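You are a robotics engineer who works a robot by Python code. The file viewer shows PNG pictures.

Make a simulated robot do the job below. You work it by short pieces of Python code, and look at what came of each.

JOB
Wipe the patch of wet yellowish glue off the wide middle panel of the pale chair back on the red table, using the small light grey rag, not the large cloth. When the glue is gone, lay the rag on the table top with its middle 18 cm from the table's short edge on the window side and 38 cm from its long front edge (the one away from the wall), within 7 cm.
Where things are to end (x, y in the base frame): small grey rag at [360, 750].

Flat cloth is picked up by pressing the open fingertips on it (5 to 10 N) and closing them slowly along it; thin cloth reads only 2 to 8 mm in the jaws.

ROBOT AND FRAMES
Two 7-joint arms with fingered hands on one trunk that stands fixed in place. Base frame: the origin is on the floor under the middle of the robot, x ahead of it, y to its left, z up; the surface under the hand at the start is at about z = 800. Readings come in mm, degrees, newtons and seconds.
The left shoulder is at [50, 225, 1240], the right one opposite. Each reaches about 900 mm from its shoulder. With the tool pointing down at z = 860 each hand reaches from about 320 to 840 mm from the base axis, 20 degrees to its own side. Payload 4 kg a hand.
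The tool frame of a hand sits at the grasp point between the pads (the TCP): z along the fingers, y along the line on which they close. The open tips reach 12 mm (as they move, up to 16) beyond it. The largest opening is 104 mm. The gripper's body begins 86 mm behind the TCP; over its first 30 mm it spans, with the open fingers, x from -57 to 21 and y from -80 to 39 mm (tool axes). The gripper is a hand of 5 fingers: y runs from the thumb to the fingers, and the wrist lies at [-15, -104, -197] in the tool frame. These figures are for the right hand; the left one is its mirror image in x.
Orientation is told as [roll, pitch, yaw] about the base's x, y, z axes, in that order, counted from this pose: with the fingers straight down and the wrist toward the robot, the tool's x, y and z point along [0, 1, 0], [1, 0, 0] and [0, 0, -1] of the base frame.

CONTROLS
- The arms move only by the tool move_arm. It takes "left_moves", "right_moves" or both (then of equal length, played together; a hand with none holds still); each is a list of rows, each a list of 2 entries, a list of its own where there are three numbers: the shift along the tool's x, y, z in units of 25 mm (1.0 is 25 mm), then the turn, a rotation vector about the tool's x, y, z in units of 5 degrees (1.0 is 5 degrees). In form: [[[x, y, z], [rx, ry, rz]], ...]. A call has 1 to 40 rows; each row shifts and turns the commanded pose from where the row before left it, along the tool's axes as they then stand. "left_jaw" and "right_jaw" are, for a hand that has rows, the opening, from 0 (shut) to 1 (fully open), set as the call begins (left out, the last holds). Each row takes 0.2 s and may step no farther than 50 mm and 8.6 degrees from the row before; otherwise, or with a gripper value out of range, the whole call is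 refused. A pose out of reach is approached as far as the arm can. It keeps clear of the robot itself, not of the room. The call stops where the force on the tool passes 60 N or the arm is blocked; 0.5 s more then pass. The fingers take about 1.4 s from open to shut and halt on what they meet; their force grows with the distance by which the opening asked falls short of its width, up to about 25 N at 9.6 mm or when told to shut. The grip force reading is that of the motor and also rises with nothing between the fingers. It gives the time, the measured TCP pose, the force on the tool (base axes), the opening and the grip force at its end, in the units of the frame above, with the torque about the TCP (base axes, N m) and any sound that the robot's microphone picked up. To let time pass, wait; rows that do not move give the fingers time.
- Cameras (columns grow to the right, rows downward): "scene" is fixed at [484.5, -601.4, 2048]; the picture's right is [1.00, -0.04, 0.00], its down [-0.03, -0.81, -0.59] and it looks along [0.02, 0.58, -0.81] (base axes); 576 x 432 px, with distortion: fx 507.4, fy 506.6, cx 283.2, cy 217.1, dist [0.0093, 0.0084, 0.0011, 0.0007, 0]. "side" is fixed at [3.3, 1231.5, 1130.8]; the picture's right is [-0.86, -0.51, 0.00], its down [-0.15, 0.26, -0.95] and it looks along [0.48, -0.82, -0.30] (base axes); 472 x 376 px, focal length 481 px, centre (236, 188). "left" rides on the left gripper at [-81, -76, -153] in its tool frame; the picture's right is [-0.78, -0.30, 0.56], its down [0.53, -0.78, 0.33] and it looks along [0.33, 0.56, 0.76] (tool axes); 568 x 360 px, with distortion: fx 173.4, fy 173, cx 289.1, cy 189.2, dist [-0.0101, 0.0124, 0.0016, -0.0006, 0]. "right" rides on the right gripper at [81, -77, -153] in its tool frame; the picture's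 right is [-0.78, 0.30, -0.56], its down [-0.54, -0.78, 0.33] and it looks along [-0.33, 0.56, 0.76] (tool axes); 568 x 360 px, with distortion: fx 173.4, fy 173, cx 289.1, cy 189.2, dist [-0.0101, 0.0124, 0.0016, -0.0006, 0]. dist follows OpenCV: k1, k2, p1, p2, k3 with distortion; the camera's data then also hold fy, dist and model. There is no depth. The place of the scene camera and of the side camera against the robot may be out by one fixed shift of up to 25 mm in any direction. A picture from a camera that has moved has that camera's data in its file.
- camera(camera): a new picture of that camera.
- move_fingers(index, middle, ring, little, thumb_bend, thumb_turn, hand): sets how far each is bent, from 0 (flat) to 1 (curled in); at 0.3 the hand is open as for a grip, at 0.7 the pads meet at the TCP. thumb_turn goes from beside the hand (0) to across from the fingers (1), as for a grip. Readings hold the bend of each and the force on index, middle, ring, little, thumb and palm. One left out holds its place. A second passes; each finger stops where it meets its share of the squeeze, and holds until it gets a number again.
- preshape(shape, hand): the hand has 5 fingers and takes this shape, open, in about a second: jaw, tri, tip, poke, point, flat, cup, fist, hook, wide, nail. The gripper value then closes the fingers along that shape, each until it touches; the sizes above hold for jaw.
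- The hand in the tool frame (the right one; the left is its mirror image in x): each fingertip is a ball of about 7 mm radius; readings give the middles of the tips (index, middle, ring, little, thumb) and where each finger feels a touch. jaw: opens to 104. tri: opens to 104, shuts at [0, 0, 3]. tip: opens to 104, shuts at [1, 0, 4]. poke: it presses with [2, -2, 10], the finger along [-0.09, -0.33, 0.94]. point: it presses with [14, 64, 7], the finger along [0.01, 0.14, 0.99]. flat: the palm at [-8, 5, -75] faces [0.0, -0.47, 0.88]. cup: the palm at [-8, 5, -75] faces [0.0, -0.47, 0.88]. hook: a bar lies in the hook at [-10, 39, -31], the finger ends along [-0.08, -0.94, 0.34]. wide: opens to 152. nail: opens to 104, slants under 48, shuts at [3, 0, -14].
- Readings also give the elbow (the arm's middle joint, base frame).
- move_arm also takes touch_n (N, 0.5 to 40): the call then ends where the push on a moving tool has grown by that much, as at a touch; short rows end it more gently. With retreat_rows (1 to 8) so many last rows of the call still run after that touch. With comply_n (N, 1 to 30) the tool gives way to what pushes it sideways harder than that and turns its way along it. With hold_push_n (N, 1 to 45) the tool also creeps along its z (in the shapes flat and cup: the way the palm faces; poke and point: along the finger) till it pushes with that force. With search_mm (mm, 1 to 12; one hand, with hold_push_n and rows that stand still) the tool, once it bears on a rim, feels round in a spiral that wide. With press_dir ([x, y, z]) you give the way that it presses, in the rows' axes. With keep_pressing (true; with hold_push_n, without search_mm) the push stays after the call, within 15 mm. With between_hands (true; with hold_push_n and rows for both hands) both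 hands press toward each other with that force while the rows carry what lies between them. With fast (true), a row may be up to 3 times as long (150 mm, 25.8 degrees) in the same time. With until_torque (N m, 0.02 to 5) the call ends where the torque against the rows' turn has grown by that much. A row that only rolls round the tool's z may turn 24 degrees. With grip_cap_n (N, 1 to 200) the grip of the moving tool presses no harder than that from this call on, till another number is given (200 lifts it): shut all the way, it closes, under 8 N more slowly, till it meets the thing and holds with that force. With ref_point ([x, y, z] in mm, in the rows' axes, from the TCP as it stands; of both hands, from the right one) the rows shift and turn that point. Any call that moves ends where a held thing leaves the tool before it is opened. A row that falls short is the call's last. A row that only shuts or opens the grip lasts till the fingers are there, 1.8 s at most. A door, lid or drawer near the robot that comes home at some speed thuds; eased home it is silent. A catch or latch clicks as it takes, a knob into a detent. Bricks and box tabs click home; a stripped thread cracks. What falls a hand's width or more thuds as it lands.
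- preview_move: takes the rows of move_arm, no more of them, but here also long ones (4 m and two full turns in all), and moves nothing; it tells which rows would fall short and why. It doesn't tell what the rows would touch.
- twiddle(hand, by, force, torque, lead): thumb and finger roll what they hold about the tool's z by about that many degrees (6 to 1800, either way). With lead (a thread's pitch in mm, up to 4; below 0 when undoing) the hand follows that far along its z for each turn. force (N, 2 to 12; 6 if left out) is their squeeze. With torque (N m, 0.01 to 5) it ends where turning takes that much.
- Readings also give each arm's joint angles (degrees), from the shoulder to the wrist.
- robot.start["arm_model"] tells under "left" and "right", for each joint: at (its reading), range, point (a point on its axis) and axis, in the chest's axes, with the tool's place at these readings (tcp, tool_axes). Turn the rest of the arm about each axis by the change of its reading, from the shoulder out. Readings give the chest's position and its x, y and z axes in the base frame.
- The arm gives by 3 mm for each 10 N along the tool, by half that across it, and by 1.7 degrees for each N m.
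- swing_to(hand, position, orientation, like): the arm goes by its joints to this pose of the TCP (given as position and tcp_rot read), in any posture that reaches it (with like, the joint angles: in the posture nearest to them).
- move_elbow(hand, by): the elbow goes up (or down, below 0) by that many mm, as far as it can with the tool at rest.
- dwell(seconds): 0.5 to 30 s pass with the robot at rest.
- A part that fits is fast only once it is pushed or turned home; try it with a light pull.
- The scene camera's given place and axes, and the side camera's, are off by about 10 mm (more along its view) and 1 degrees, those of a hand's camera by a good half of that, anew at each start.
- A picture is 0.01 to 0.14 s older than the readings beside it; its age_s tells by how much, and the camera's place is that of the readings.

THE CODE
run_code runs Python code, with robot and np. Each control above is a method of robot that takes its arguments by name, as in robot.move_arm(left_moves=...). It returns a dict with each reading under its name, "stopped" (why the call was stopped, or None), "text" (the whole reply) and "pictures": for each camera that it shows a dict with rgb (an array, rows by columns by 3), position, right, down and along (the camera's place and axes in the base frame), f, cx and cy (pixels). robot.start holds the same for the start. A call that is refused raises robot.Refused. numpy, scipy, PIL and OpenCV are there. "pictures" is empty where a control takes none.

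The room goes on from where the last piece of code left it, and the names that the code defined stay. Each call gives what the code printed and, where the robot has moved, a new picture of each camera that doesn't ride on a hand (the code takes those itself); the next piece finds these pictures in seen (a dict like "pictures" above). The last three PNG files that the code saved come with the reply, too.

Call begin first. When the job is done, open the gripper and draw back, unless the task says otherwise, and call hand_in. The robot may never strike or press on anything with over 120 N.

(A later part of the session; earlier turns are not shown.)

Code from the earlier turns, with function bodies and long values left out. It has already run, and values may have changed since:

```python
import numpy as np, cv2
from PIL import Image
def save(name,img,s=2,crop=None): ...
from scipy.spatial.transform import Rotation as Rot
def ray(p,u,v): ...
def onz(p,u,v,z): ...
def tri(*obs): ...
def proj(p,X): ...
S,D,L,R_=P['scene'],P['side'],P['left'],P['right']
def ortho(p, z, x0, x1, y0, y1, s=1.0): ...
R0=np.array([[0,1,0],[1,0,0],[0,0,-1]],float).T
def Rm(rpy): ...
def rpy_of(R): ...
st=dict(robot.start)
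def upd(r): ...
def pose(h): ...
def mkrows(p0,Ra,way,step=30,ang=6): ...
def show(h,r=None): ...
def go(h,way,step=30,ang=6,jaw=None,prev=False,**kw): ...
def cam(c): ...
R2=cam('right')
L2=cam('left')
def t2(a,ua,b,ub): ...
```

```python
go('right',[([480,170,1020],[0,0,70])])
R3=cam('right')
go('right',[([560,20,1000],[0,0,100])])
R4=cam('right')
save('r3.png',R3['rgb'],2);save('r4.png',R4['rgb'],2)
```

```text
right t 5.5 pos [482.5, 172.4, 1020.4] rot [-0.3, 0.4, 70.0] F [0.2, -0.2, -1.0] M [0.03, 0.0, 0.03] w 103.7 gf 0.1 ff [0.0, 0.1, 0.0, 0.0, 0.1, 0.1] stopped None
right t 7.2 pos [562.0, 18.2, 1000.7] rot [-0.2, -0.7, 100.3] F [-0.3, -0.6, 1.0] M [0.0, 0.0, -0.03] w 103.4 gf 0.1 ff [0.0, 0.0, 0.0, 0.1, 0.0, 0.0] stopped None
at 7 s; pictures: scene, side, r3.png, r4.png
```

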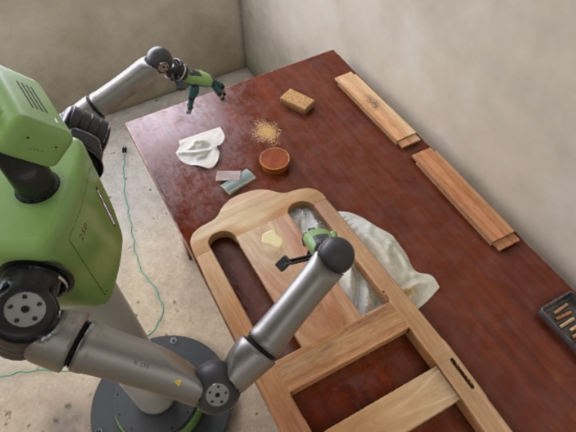

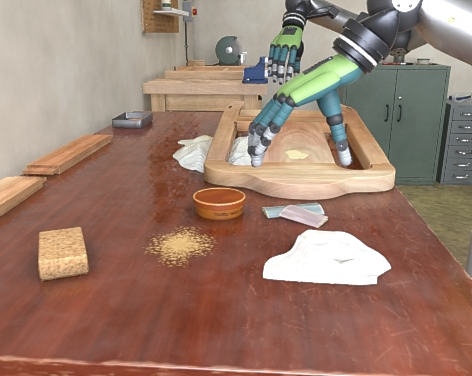

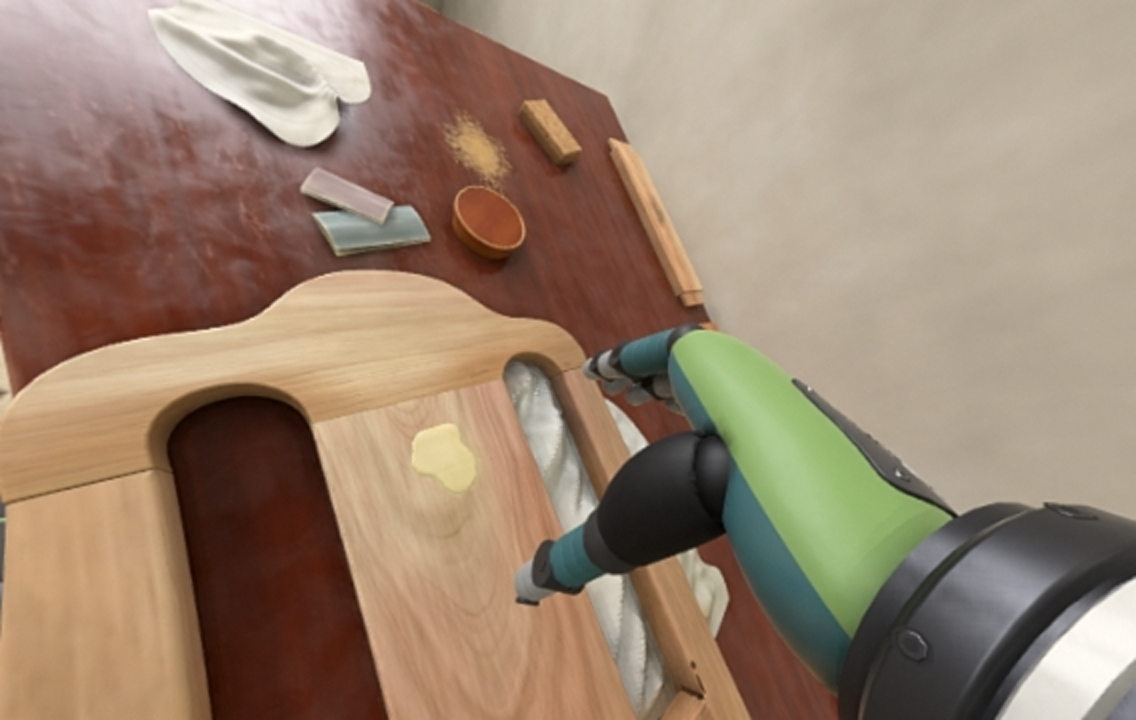

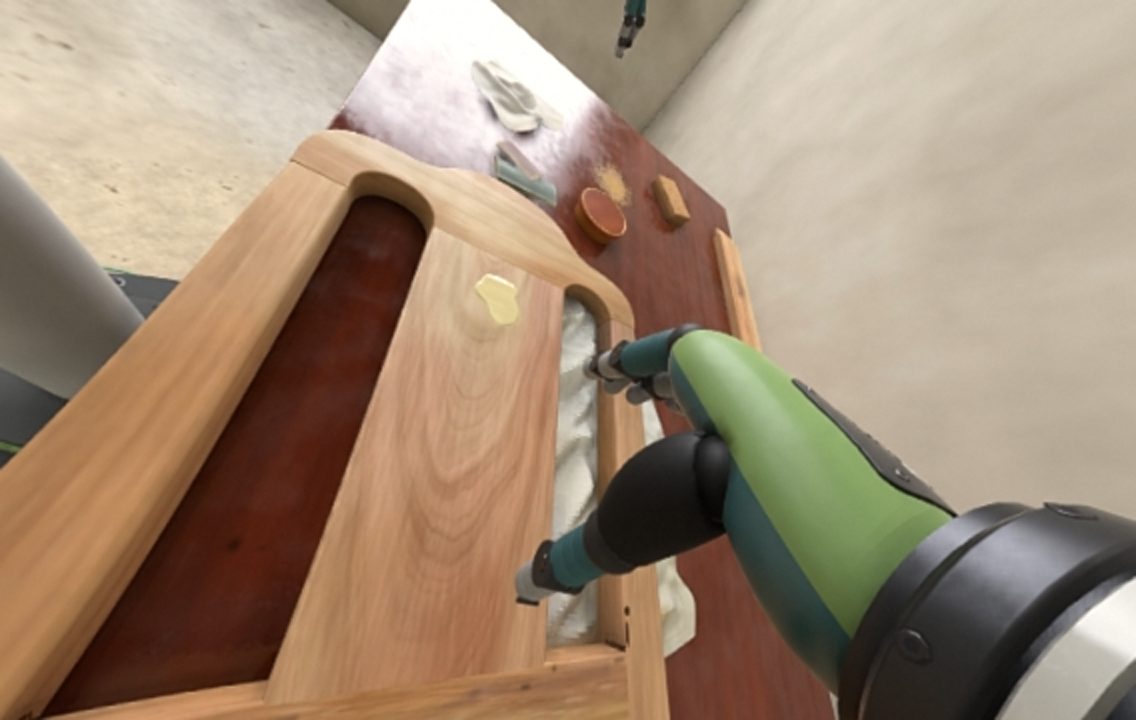

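```python
def tn(*a): return tri(*[(p,uv[0]/2,uv[1]/2) for p,uv in a])
print('panel top right',tn((R2,(417,284)),(R3,(503,378)),(R4,(564,289))))
print('panel top left',tn((R2,(138,291)),(R3,(311,424)),(R4,(433,226))))
print('panel bot right',tn((R_,(524,499)),(R2,(566,694)),(R4,(545,663))))
print('panel bot left',tn((R_,(432,692)),(R4,(267,682))))
print('stile joint',tn((R2,(527,289)),(R3,(583,366)),(R4,(633,325))))
print('stile joint l',tn((R3,(150,470)),(R4,(346,185))))
def gluemask(p):
    h=cv2.cvtColor(p['rgb'],cv2.COLOR_RGB2HSV).astype(int)
    return h
for p,uv in((R2,(325,353)),(R3,(446,455)),(R4,(498,298))):
    print(p['rgb'][uv[1]//2,uv[0]//2])
print('glue',tn((R2,(325,352)),(R3,(445,456)),(R4,(498,298))))
ims=[ortho(p,845,370,560,100,300,3) for p in (R2,R3,R4)]
Image.fromarray(np.hstack(ims)).save('o1.png')
```

```text
panel top right (array([507. , 285.2, 832.2]), [2.5, 1.9, 2.0])
panel top left (array([353.7, 205.1, 834.1]), [3.0, 2.5, 3.7])
panel bot right (array([688.3, -62.5, 841.7]), [6.6, 5.5, 9.5])
panel bot left (array([ 522.5, -134. ,  852.5]), [8.6, 8.6])
stile joint (array([618.8, 331.6, 833.7]), [3.1, 5.4, 2.6])
stile joint l (array([285.2, 162.3, 837.2]), [2.1, 2.1])
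[218 202 154]
[230 213 162]
[225 207 149]
glue (array([457.4, 191.2, 836.8]), [3.3, 1.1, 3.1])
at 7 s; pictures: o1.png
```

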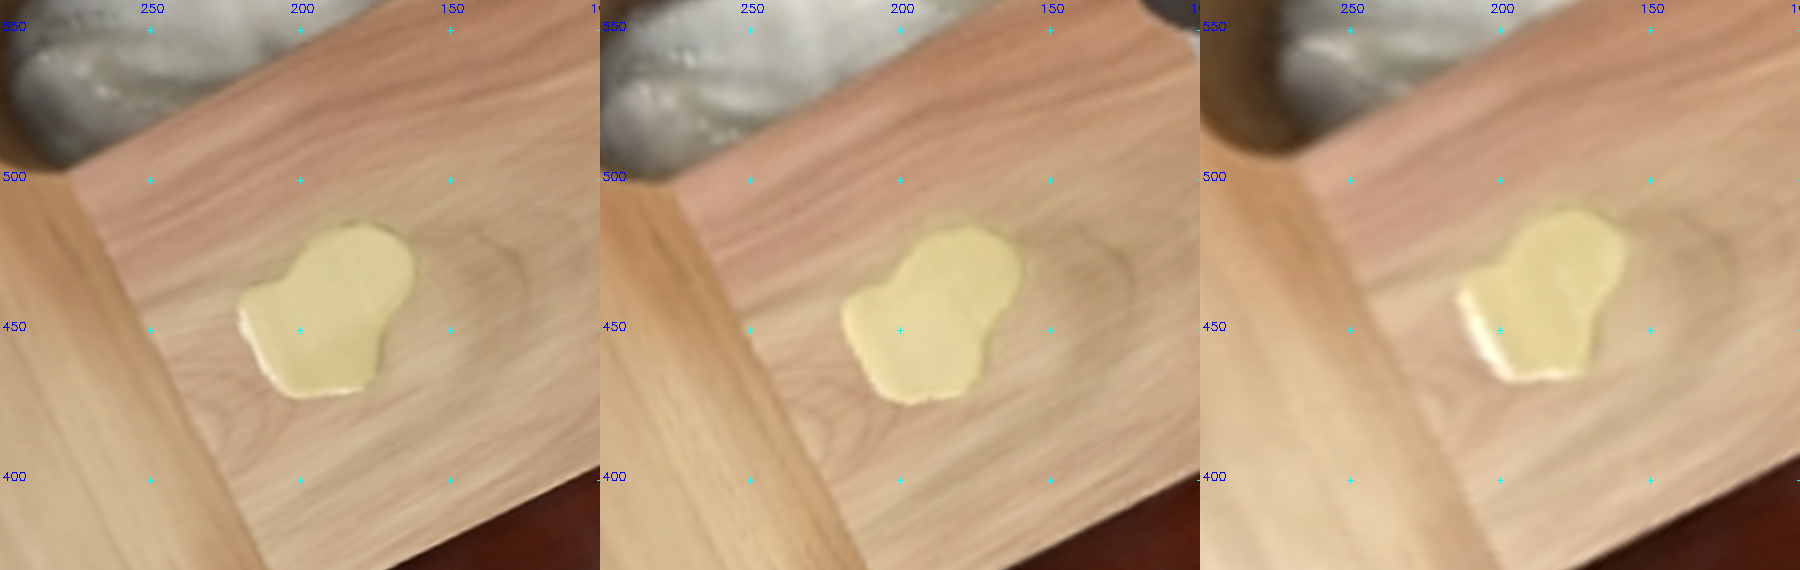

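```python
G=np.array([457.,192.]);U=np.array([0.889,0.457]);V=np.array([-0.457,0.889])
def uv(u,v,z): 
    q=G+u*U+v*V; return [q[0],q[1],z]
upd(robot.preshape(shape='poke',hand='right'));print(st['right_fingertips'])
touch={}
for (u,v) in [(0,-80),(62,0),(62,85)]:
    go('right',[(uv(u,v,900),[0,0,60])])
    go('right',[(uv(u,v,868),[0,0,60])],touch_n=3)
    if not st['stopped']:
        go('right',[(uv(u,v,835),[0,0,60])],step=2,touch_n=2.5)
    p,R=pose('right');tip=p+R@np.array([2,-2,10]);touch[(u,v)]=tip;print('TIP',(u,v),tip)
    go('right',[([p[0],p[1],900],[0,0,60])])
```

```text
[[2.1, 2.8, 4.4], [-8.1, -3.2, -44.8], [-25.2, -6.4, -51.5], [-39.4, -8.9, -54.7], [11.4, -0.7, -35.7]]
right t 10.7 pos [492.4, 120.9, 898.1] rot [0.1, 0.2, 59.9] F [-0.3, 0.6, -0.1] M [0.0, 0.01, 0.0] w 0.0 gf 0.1 ff [0.0, 0.0, 0.0, 0.0, 0.0, 0.0] stopped None
right t 12.4 pos [493.2, 122.1, 869.9] rot [-0.3, -0.1, 60.0] F [-0.3, 0.9, -0.7] M [0.0, 0.01, -0.02] w 0.0 gf 0.0 ff [0.0, 0.0, 0.1, 0.1, 0.1, 0.1] stopped None
right t 14.3 pos [492.2, 122.5, 858.8] rot [-0.2, 0.0, 60.1] F [-0.7, 0.4, 1.7] M [-0.01, 0.03, -0.02] w 0.0 gf 0.0 ff [1.5, 0.0, 0.1, 0.0, 0.1, 0.0] stopped stopped in row 7 (right hand): the force on the tool changed by as much as was asked; the commanded pose now lies on the row's line, as far along as the tool got
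TIP (0, -80) [489.49950193 121.74577544 848.79307962]
right t 15.1 pos [492.6, 119.0, 901.2] rot [0.2, 0.2, 60.0] F [-0.2, -0.3, -0.2] M [0.0, 0.01, 0.03] w 0.0 gf 0.0 ff [0.1, 0.0, 0.1, 0.0, 0.0, 0.1] stopped None
right t 16.4 pos [511.6, 221.9, 900.4] rot [0.0, -0.2, 60.0] F [-0.3, -0.2, 0.4] M [-0.02, -0.03, 0.0] w 0.0 gf 0.0 ff [0.0, 0.0, 0.0, 0.0, 0.0, 0.0] stopped None
right t 18.1 pos [511.5, 221.0, 868.8] rot [-0.3, 0.1, 59.9] F [0.2, 0.1, -0.1] M [-0.02, -0.03, 0.03] w 0.0 gf 0.2 ff [0.0, 0.1, 0.1, 0.0, 0.0, 0.1] stopped None
right t 20.3 pos [512.4, 221.1, 854.6] rot [-0.2, 0.1, 59.9] F [-0.4, 0.9, 1.3] M [0.01, 0.0, -0.03] w 0.0 gf 0.1 ff [0.8, 0.1, 0.1, 0.1, 0.1, 0.1] stopped stopped in row 8 (right hand): the force on the tool changed by as much as was asked; the commanded pose now lies on the row's line, as far along as the tool got
TIP (62, 0) [509.68812811 220.34009898 844.59658552]
right t 21.2 pos [513.1, 221.2, 900.1] rot [0.0, -0.3, 60.0] F [-0.1, -0.1, 0.2] M [-0.03, 0.04, 0.0] w 0.0 gf 0.2 ff [0.0, 0.0, 0.1, 0.0, 0.0, 0.0] stopped None
right t 22.3 pos [471.9, 294.7, 899.4] rot [0.1, 0.0, 59.9] F [0.6, 0.7, 0.5] M [-0.01, -0.05, 0.02] w 0.0 gf 0.0 ff [0.0, 0.0, 0.0, 0.0, 0.0, 0.0] stopped None
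right t 23.9 pos [471.7, 295.1, 866.9] rot [0.2, 0.0, 60.0] F [0.3, 0.6, 0.5] M [-0.03, 0.01, -0.01] w 0.0 gf 0.0 ff [0.0, 0.1, 0.0, 0.1, 0.0, 0.0] stopped None
right t 26.7 pos [474.4, 297.1, 850.0] rot [0.2, 0.0, 60.0] F [-0.5, -0.6, 2.1] M [-0.01, 0.02, 0.05] w 0.0 gf 0.2 ff [1.8, 0.1, 0.0, 0.1, 0.0, 0.1] stopped stopped in row 11 (right hand): the force on the tool changed by as much as was asked; the commanded pose now lies on the row's line, as far along as the tool got
TIP (62, 85) [471.63772982 296.38539636 840.00704223]
right t 27.5 pos [474.2, 294.3, 899.7] rot [-0.1, 0.2, 60.5] F [-0.2, -0.2, -0.4] M [0.01, 0.01, 0.01] w 0.0 gf 0.1 ff [0.1, 0.0, 0.0, 0.0, 0.1, 0.0] stopped None
at 28 s; pictures: scene, side
```

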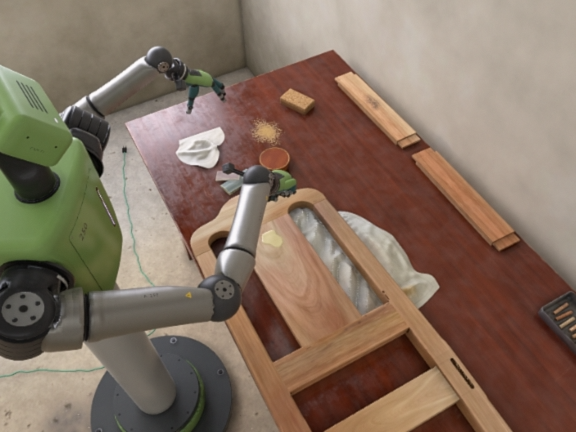

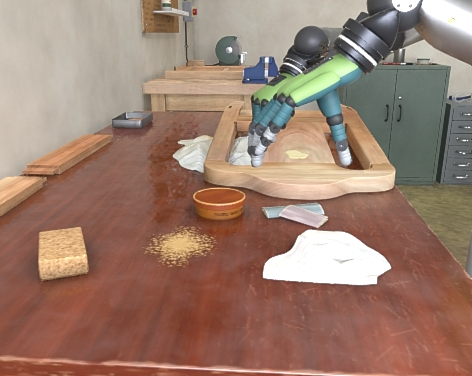

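```python
go('right',[([500,250,1000],[0,0,70]),([600,-60,1020],[0,0,100])])
go('left',[([232,605,900],[0,0,85])],jaw=0.9)
print(st['left_elbow'],st['left_joint angles'],st['left_fingertips'])
L3=cam('left');save('l.png',L3['rgb'],2)
Image.fromarray(ortho(L3,806,100,400,450,780,3)).save('o1.png')
```

```text
right t 31.0 pos [593.8, -58.9, 1020.9] rot [-0.2, -0.3, 100.0] F [0.9, 0.3, -0.5] M [0.01, 0.01, -0.04] w 0.0 gf 0.1 ff [0.0, 0.0, 0.1, 0.0, 0.1, 0.0] stopped None
left t 33.3 pos [233.3, 606.7, 900.0] rot [-0.1, -0.2, 85.2] F [-0.3, -0.6, -0.3] M [0.04, 0.02, -0.04] w 96.2 gf 0.0 ff [0.0, 0.0, 0.0, 0.0, 0.0, 0.0] stopped None
[-81.4, 406.5, 969.9] [-28.5, 28.8, 46.4, 124.9, 9.8, -98.3, 59.2] [[-5.7, 53.5, 4.4], [11.2, 54.5, 4.1], [27.5, 55.2, -0.5], [43.3, 53.9, -17.1], [0.5, -55.0, 3.1]]
at 33 s; pictures: scene, side, l.png, o1.png
```

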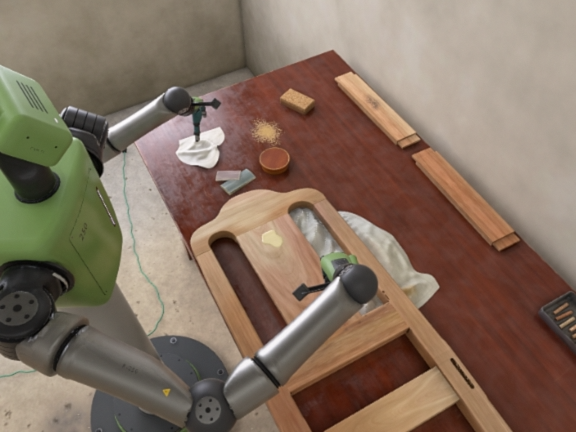

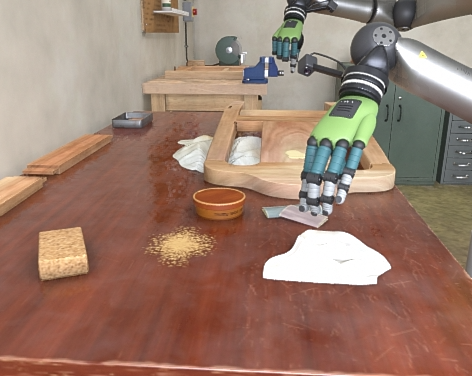

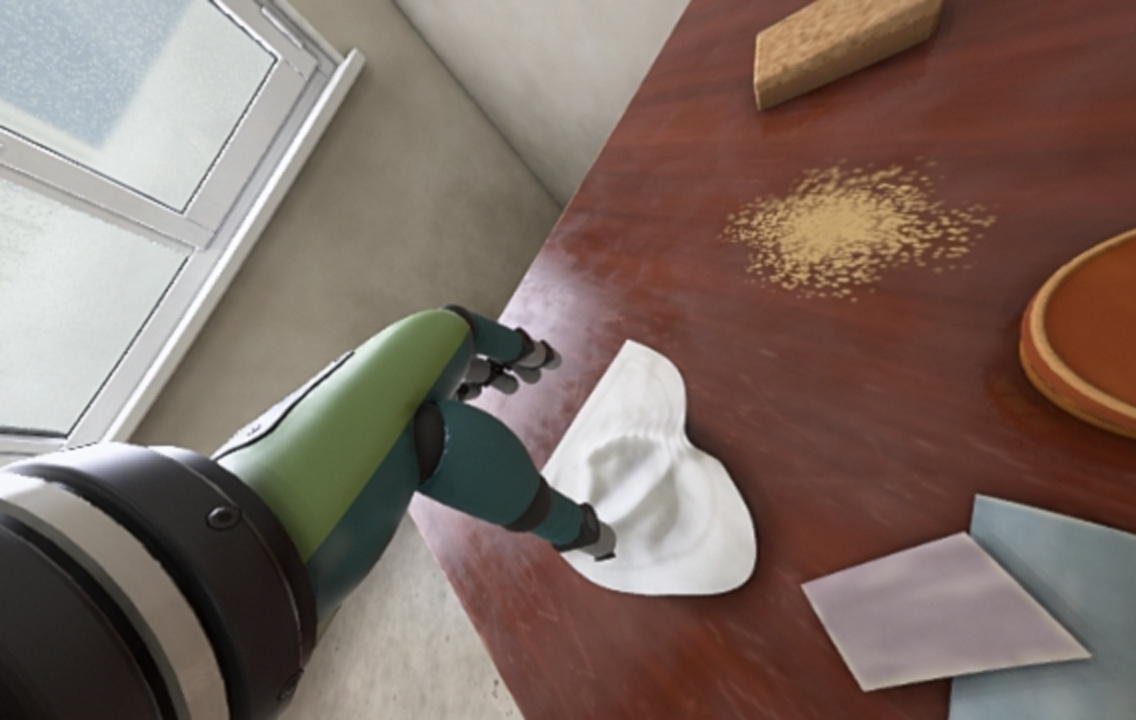

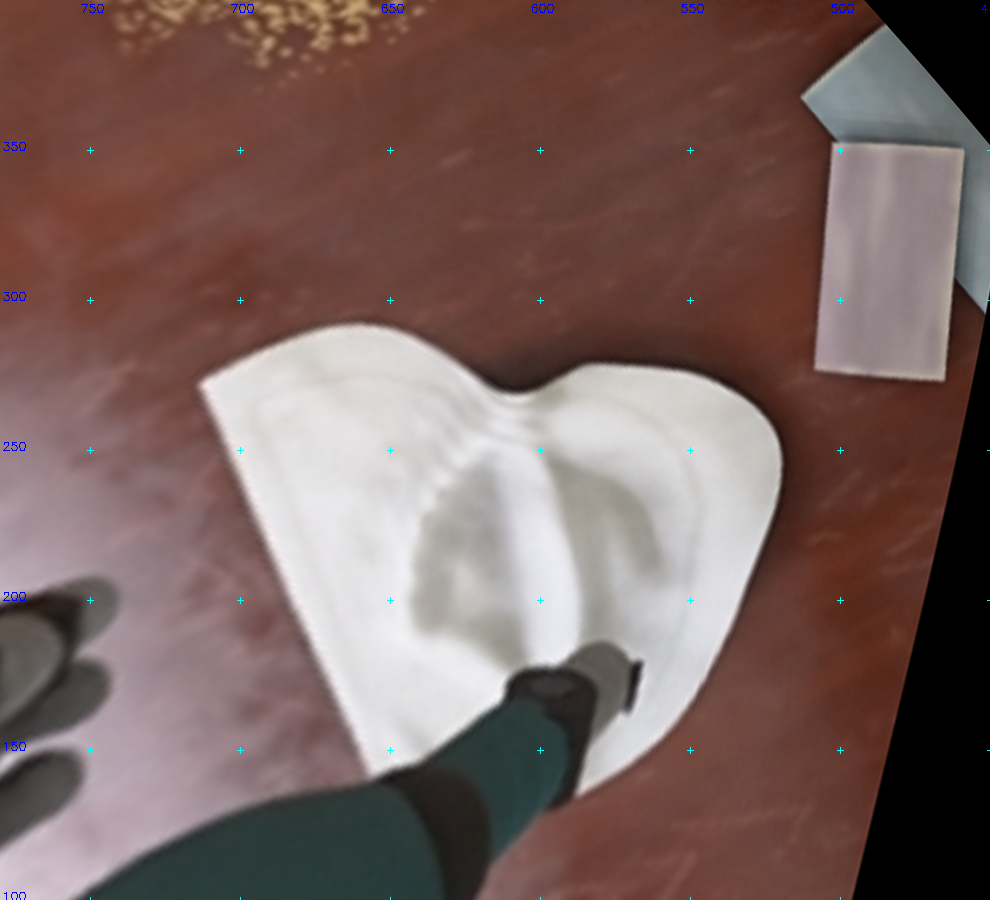

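```python
go('left',[([226,604,850],[0,0,90])],jaw=0.85)
go('left',[([226,604,805],[0,0,90])],step=3,touch_n=5)
print(st['left_fingertips'])
L4=cam('left');save('l.png',L4['rgb'],2)
save('s.png',cam('side')['rgb'],4,(220,150,440,320))
```

```text
left t 34.2 pos [227.1, 603.2, 849.5] rot [0.1, -0.1, 90.1] F [0.1, 0.1, -0.1] M [0.03, 0.01, -0.01] w 90.9 gf 0.1 ff [0.0, 0.0, 0.0, 0.1, 0.1, 0.1] stopped None
left t 37.8 pos [223.5, 603.5, 812.7] rot [0.1, -0.2, 89.5] F [1.4, -1.0, 1.8] M [0.07, 0.03, 0.01] w 86.4 gf 0.0 ff [0.0, 0.1, 0.0, 0.0, 0.0, 0.0] stopped stopped in row 15 (left hand): the force on the tool changed by as much as was asked; the commanded pose now lies on the row's line, as far along as the tool got
[[-5.4, 50.7, 4.4], [11.0, 50.7, 3.0], [26.9, 52.0, 0.5], [43.4, 51.8, -15.7], [0.6, -51.6, 2.8]]
at 38 s; pictures: scene, side, l.png, s.png
```

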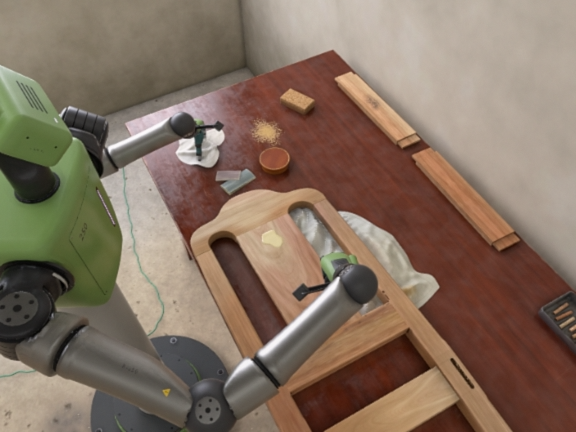

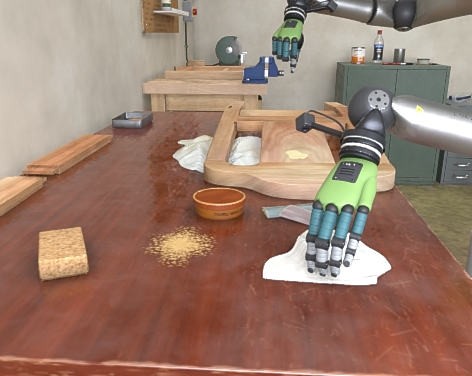

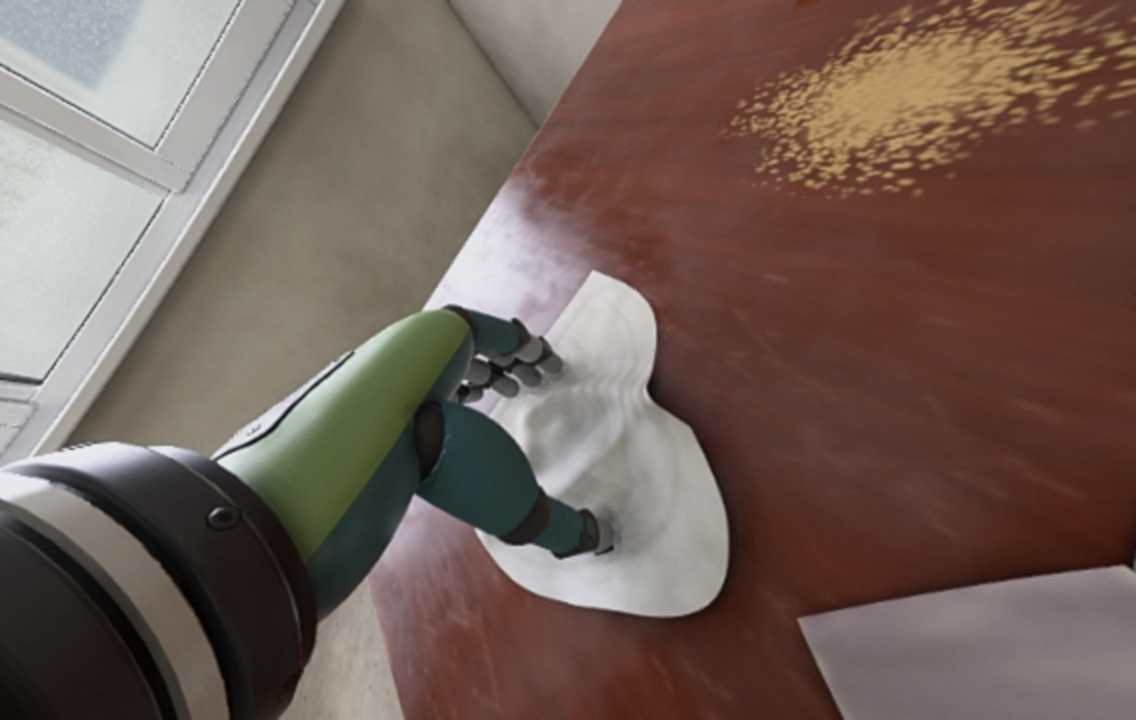

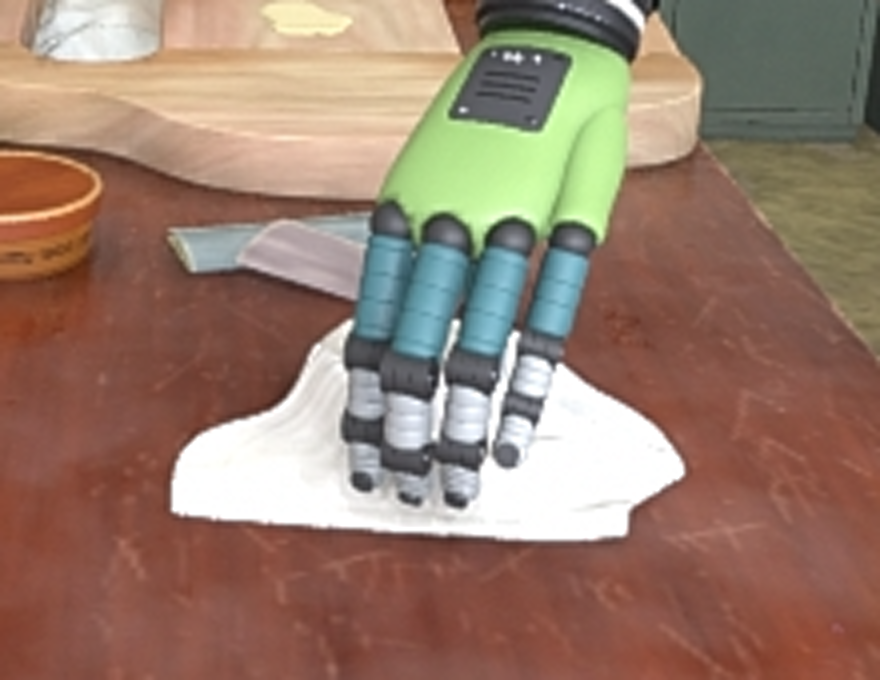

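```python
Z=[[0,0,0],[0,0,0]]
upd(robot.move_arm(left_moves=[Z]*5,hold_push_n=7));show('left')
for j in [0.7,0.55,0.4,0.28,0.16,0.0]:
    upd(robot.move_arm(left_moves=[Z]*3,left_jaw=j,hold_push_n=7));show('left')
print(st['left_fingertips'])
L5=cam('left');save('l.png',L5['rgb'],2)
save('s.png',cam('side')['rgb'],4,(220,150,440,320))
```

```text
left t 38.9 pos [223.9, 603.6, 812.2] rot [0.0, -0.7, 89.7] F [-1.1, -1.1, 7.4] M [0.19, 0.02, 0.02] w 86.4 gf 0.0 ff [0.0, 0.1, 0.0, 0.0, 0.0, 0.0] stopped None
left t 40.0 pos [223.8, 603.2, 811.4] rot [-0.1, -0.2, 89.5] F [-1.2, 1.2, 6.4] M [0.12, 0.0, -0.01] w 52.8 gf 4.4 ff [0.0, 0.0, 0.0, 0.1, 0.8, 0.0] stopped None
left t 42.0 pos [223.5, 603.3, 811.5] rot [0.0, -0.3, 89.5] F [-1.0, -0.1, 8.6] M [0.23, 0.02, -0.03] w 59.0 gf 0.0 ff [0.1, 0.1, 0.1, 0.0, 0.1, 0.1] stopped None
left t 43.5 pos [223.4, 603.1, 810.9] rot [-0.1, -0.2, 89.5] F [-0.6, 0.1, 9.2] M [0.06, 0.01, 0.0] w 20.4 gf 1.8 ff [0.1, 0.0, 0.1, 0.1, 3.0, 0.0] stopped None
left t 45.5 pos [223.7, 603.5, 811.5] rot [-0.1, -0.2, 89.4] F [0.1, 1.2, 4.2] M [0.12, -0.03, 0.02] w 31.6 gf 10.8 ff [0.1, 0.1, 0.0, 0.0, 0.0, 0.0] stopped None
left t 47.6 pos [223.4, 603.1, 811.1] rot [-0.1, -0.2, 89.4] F [-1.0, 0.3, 7.9] M [0.07, 0.03, 0.01] w 12.2 gf 0.7 ff [0.0, 0.0, 0.0, 0.0, 1.0, 0.1] stopped None
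left t 48.9 pos [222.0, 603.2, 810.7] rot [-0.1, -0.3, 89.5] F [-2.2, 0.3, 9.4] M [0.1, -0.03, 0.01] w 4.6 gf 24.8 ff [0.1, 0.0, 0.0, 0.0, 0.1, 0.0] stopped None
[[-7.2, 8.1, 2.5], [11.7, 5.4, 2.6], [26.6, 5.1, 1.0], [42.9, 8.2, -11.7], [-1.9, -2.0, 0.0]]
at 49 s; pictures: scene, side, l.png, s.png
```

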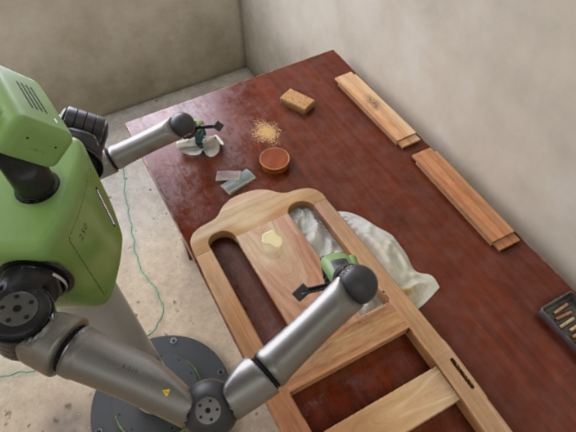

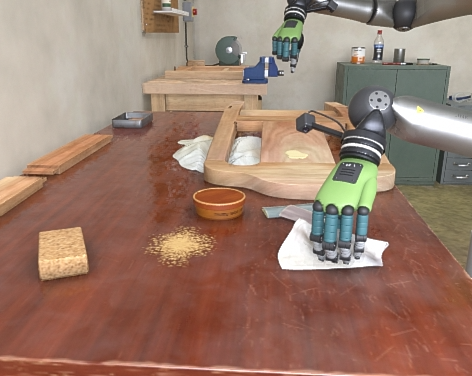

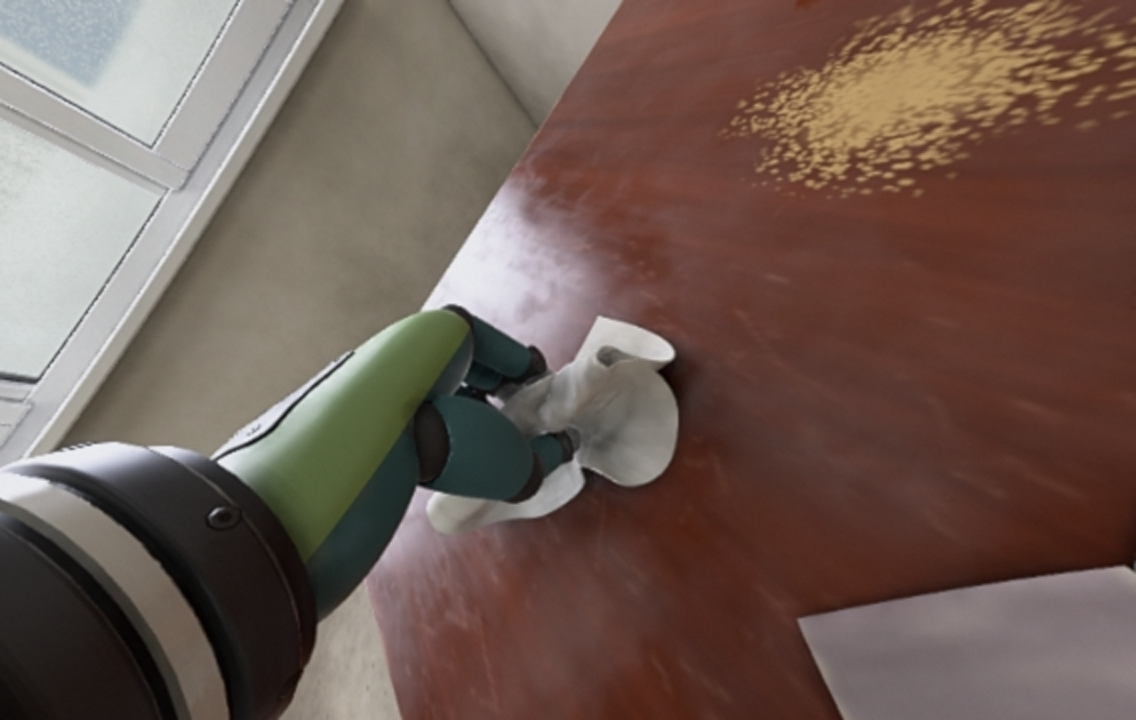

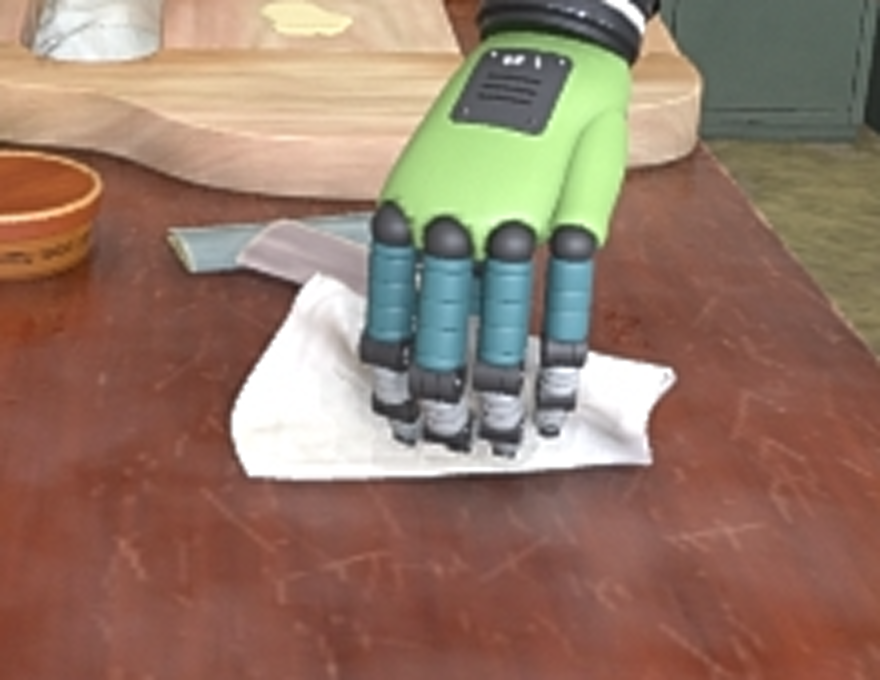

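```python
go('left',[([223,603,850],[0,0,90])],step=8)
go('left',[([223,603,980],[0,0,90])],step=20)
print(st['left_fingertips'])
L6=cam('left');save('l.png',L6['rgb'],2)
save('s.png',cam('side')['rgb'],4,(220,60,440,300))
```

```text
left t 50.5 pos [222.7, 603.4, 845.9] rot [0.3, 0.6, 90.0] F [-0.8, -0.3, -0.7] M [0.01, 0.0, -0.03] w 1.7 gf 24.6 ff [0.1, 0.0, 0.0, 0.0, 0.0, 0.2] stopped None
left t 52.5 pos [222.1, 602.4, 982.6] rot [0.1, -0.1, 90.0] F [-0.2, -0.1, -0.3] M [0.02, 0.01, -0.01] w 1.7 gf 25.0 ff [0.1, 0.0, 0.0, 0.0, 0.0, 0.0] stopped None
[[-5.1, 11.0, 3.8], [12.3, 4.7, 2.0], [27.5, 3.3, 1.1], [42.9, 6.7, -12.1], [0.1, -1.0, -0.5]]
at 53 s; pictures: scene, side, l.png, s.png
```

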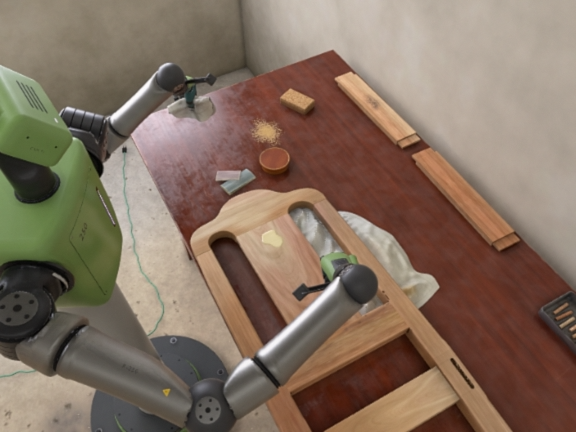

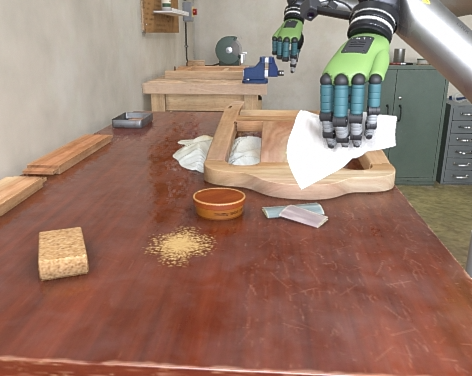

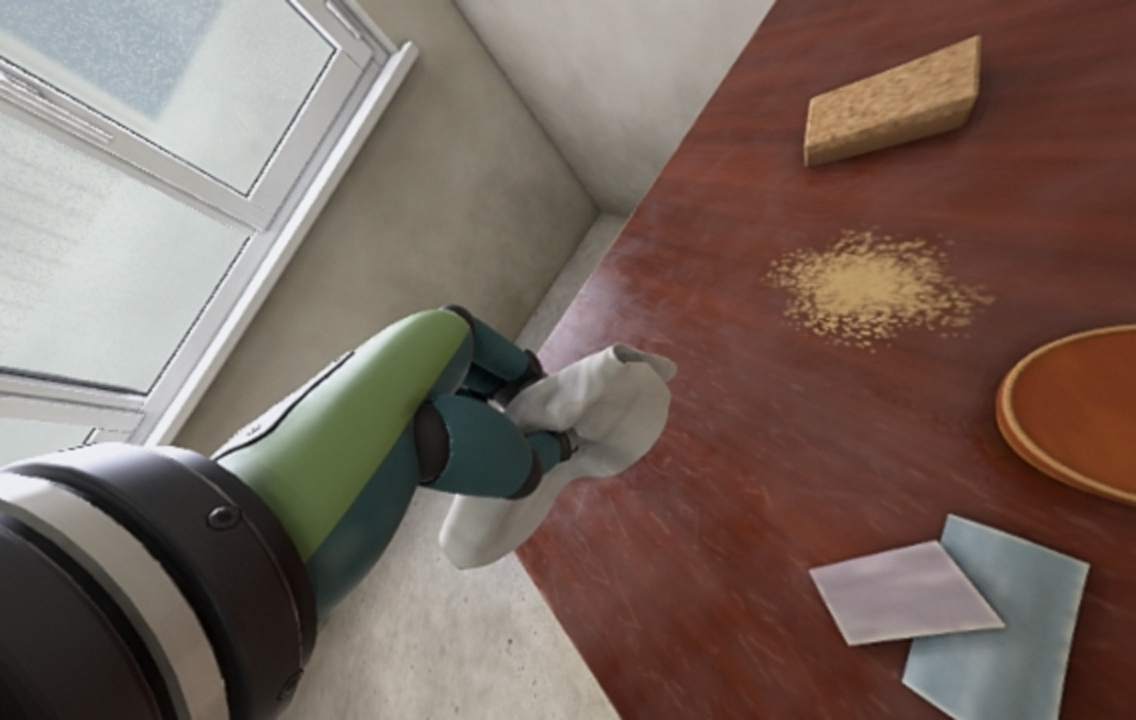

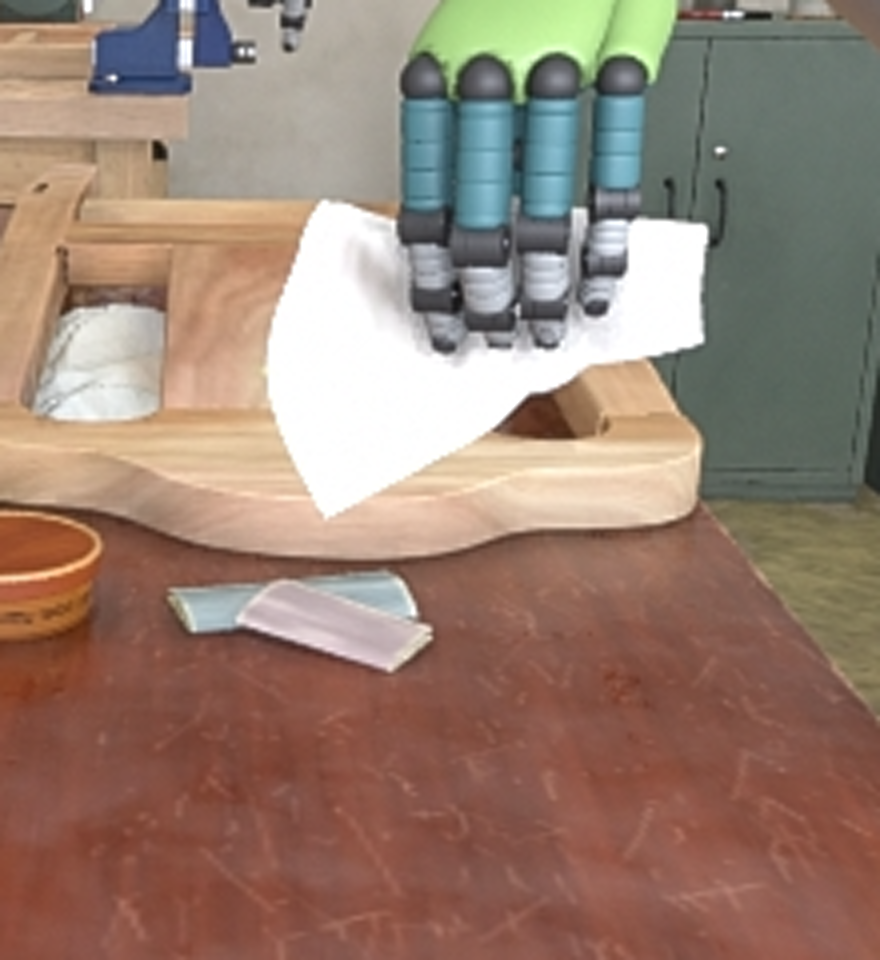

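```python
go('left',[([380,400,990],[0,0,50]),(uv(0,0,950),[0,0,10])],prev=True)
go('left',[([380,400,990],[0,0,50]),(uv(0,0,950),[0,0,10])],step=25,ang=5)
print(st['left_elbow'],st['left_joint angles'])
L7=cam('left');save('l.png',L7['rgb'],2)
R5=cam('right');save('r.png',R5['rgb'],2)
save('s.png',cam('side')['rgb'],5,(220,40,400,200))
```

```text
every row is in reach
left fingertips at the last pose, as now bent (base frame): [[473.0, 190.0, 946.0], [464.0, 205.0, 947.0], [459.0, 220.0, 948.0], [459.0, 236.0, 961.0], [460.0, 193.0, 949.0]]
left t 57.6 pos [460.5, 192.2, 945.9] rot [-0.2, 0.1, 10.2] F [0.0, 0.6, -0.1] M [-0.01, -0.01, 0.01] w 1.9 gf 24.9 ff [0.1, 0.0, 0.0, 0.1, 0.1, 0.1] stopped None
[197.7, 449.4, 1017.7] [30.2, 42.2, -40.8, 130.4, 22.1, -99.3, 61.6]
at 58 s; pictures: scene, side, l.png, r.png, s.png
```

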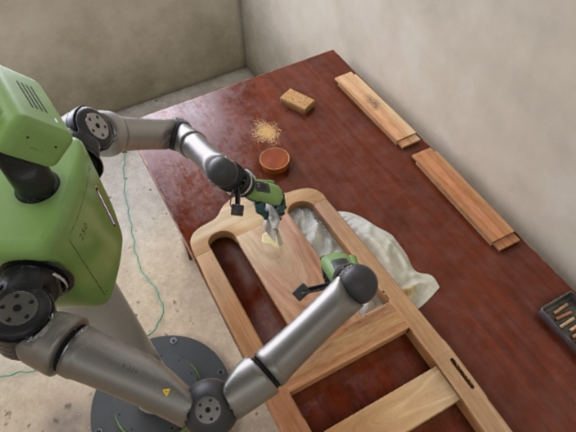

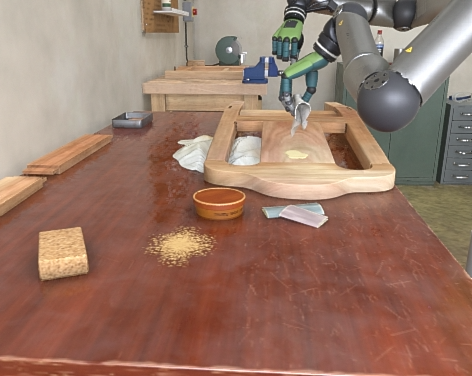

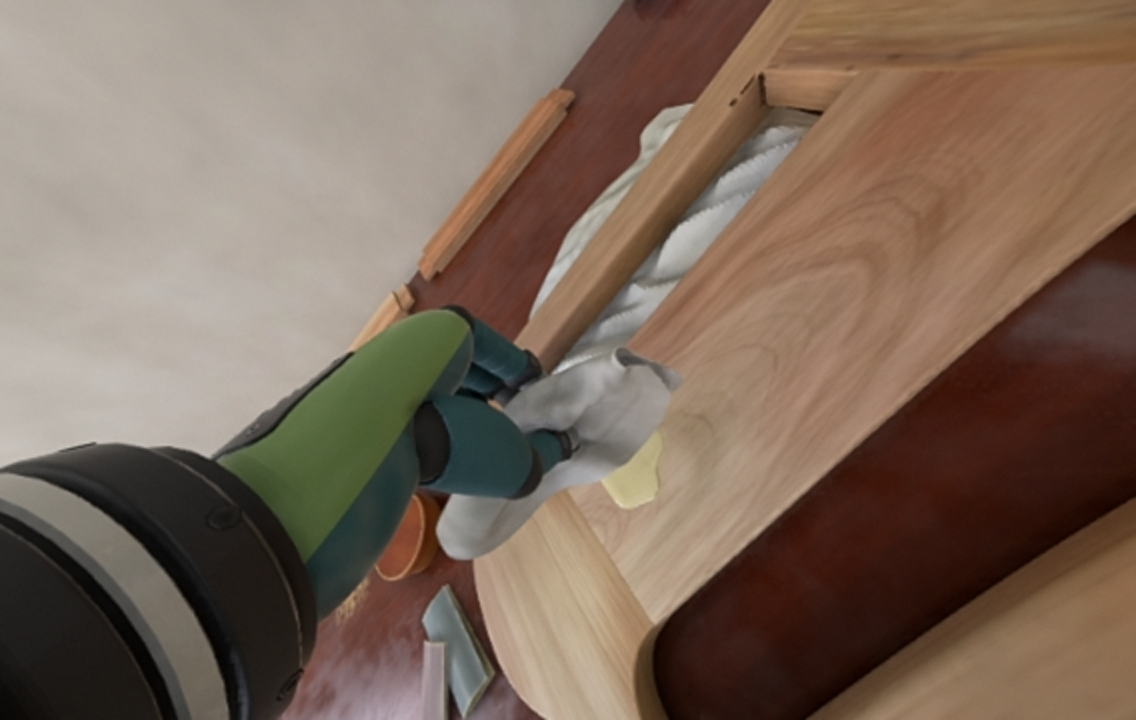

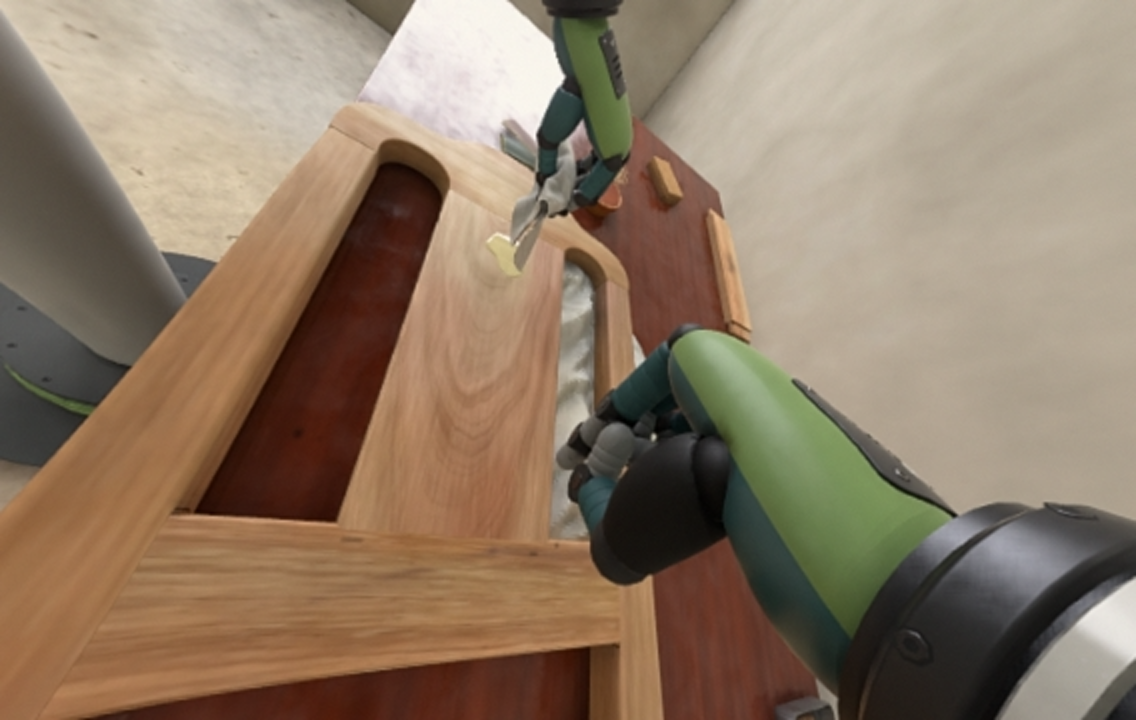

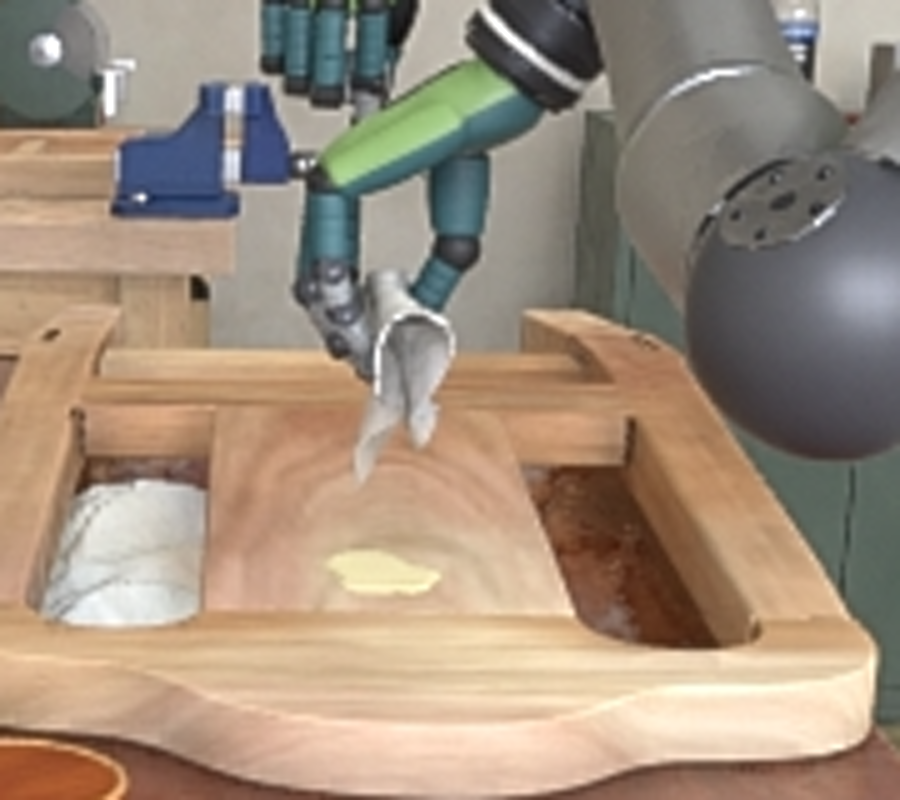

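```python
def zp(v): return 843-0.053*v
YW=[0,0,-63]
go('right',[([660,-110,1040],[0,0,100])])
go('left',[(uv(0,-40,950),[0,0,-30]),(uv(0,-150,930),YW)],prev=True)
go('left',[(uv(0,-40,950),[0,0,-30]),(uv(0,-150,930),YW)],step=20,ang=5)
print(st['left_elbow'],st['left_joint angles'])
go('left',[(uv(8,-135,900),YW),(uv(8,-85,zp(-85)+22),YW)],step=6,touch_n=4)
print(st['left_elbow'],st['left_joint angles'])
L7=cam('left');save('l.png',L7['rgb'],2)
R5=cam('right');save('r.png',R5['rgb'],4,(150,60,380,260))
save('s.png',cam('side')['rgb'],5,(220,40,400,200))
```

```text
right t 58.7 pos [660.5, -109.6, 1040.8] rot [0.0, -0.2, 99.9] F [-0.4, -0.2, -0.1] M [0.0, 0.0, -0.03] w 0.0 gf 0.0 ff [0.0, 0.0, 0.0, 0.0, 0.0, 0.0] stopped None
every row is in reach
left fingertips at the last pose, as now bent (base frame): [[527.0, 47.0, 929.0], [539.0, 60.0, 931.0], [551.0, 69.0, 932.0], [566.0, 74.0, 945.0], [524.0, 59.0, 933.0]]
left t 62.4 pos [525.1, 58.9, 933.2] rot [0.5, -0.1, -63.1] F [-0.9, 0.3, 0.0] M [0.01, -0.02, 0.03] w 1.8 gf 25.3 ff [0.0, 0.1, 0.0, 0.0, 0.0, 0.0] stopped None
[281.2, 399.9, 1041.3] [47.1, 32.4, -50.7, 102.2, 63.3, -70.9, -11.4]
left t 66.9 pos [503.6, 120.3, 869.6] rot [0.0, 0.1, -62.9] F [0.6, 0.1, -0.1] M [-0.01, 0.02, 0.01] w 1.8 gf 25.1 ff [0.0, 0.0, 0.1, 0.0, 0.1, 0.0] stopped None
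[226.5, 439.7, 1029.6] [37.7, 41.1, -49.3, 103.4, 65.7, -63.1, -19.3]
at 67 s; pictures: scene, side, l.png, r.png, s.png
```

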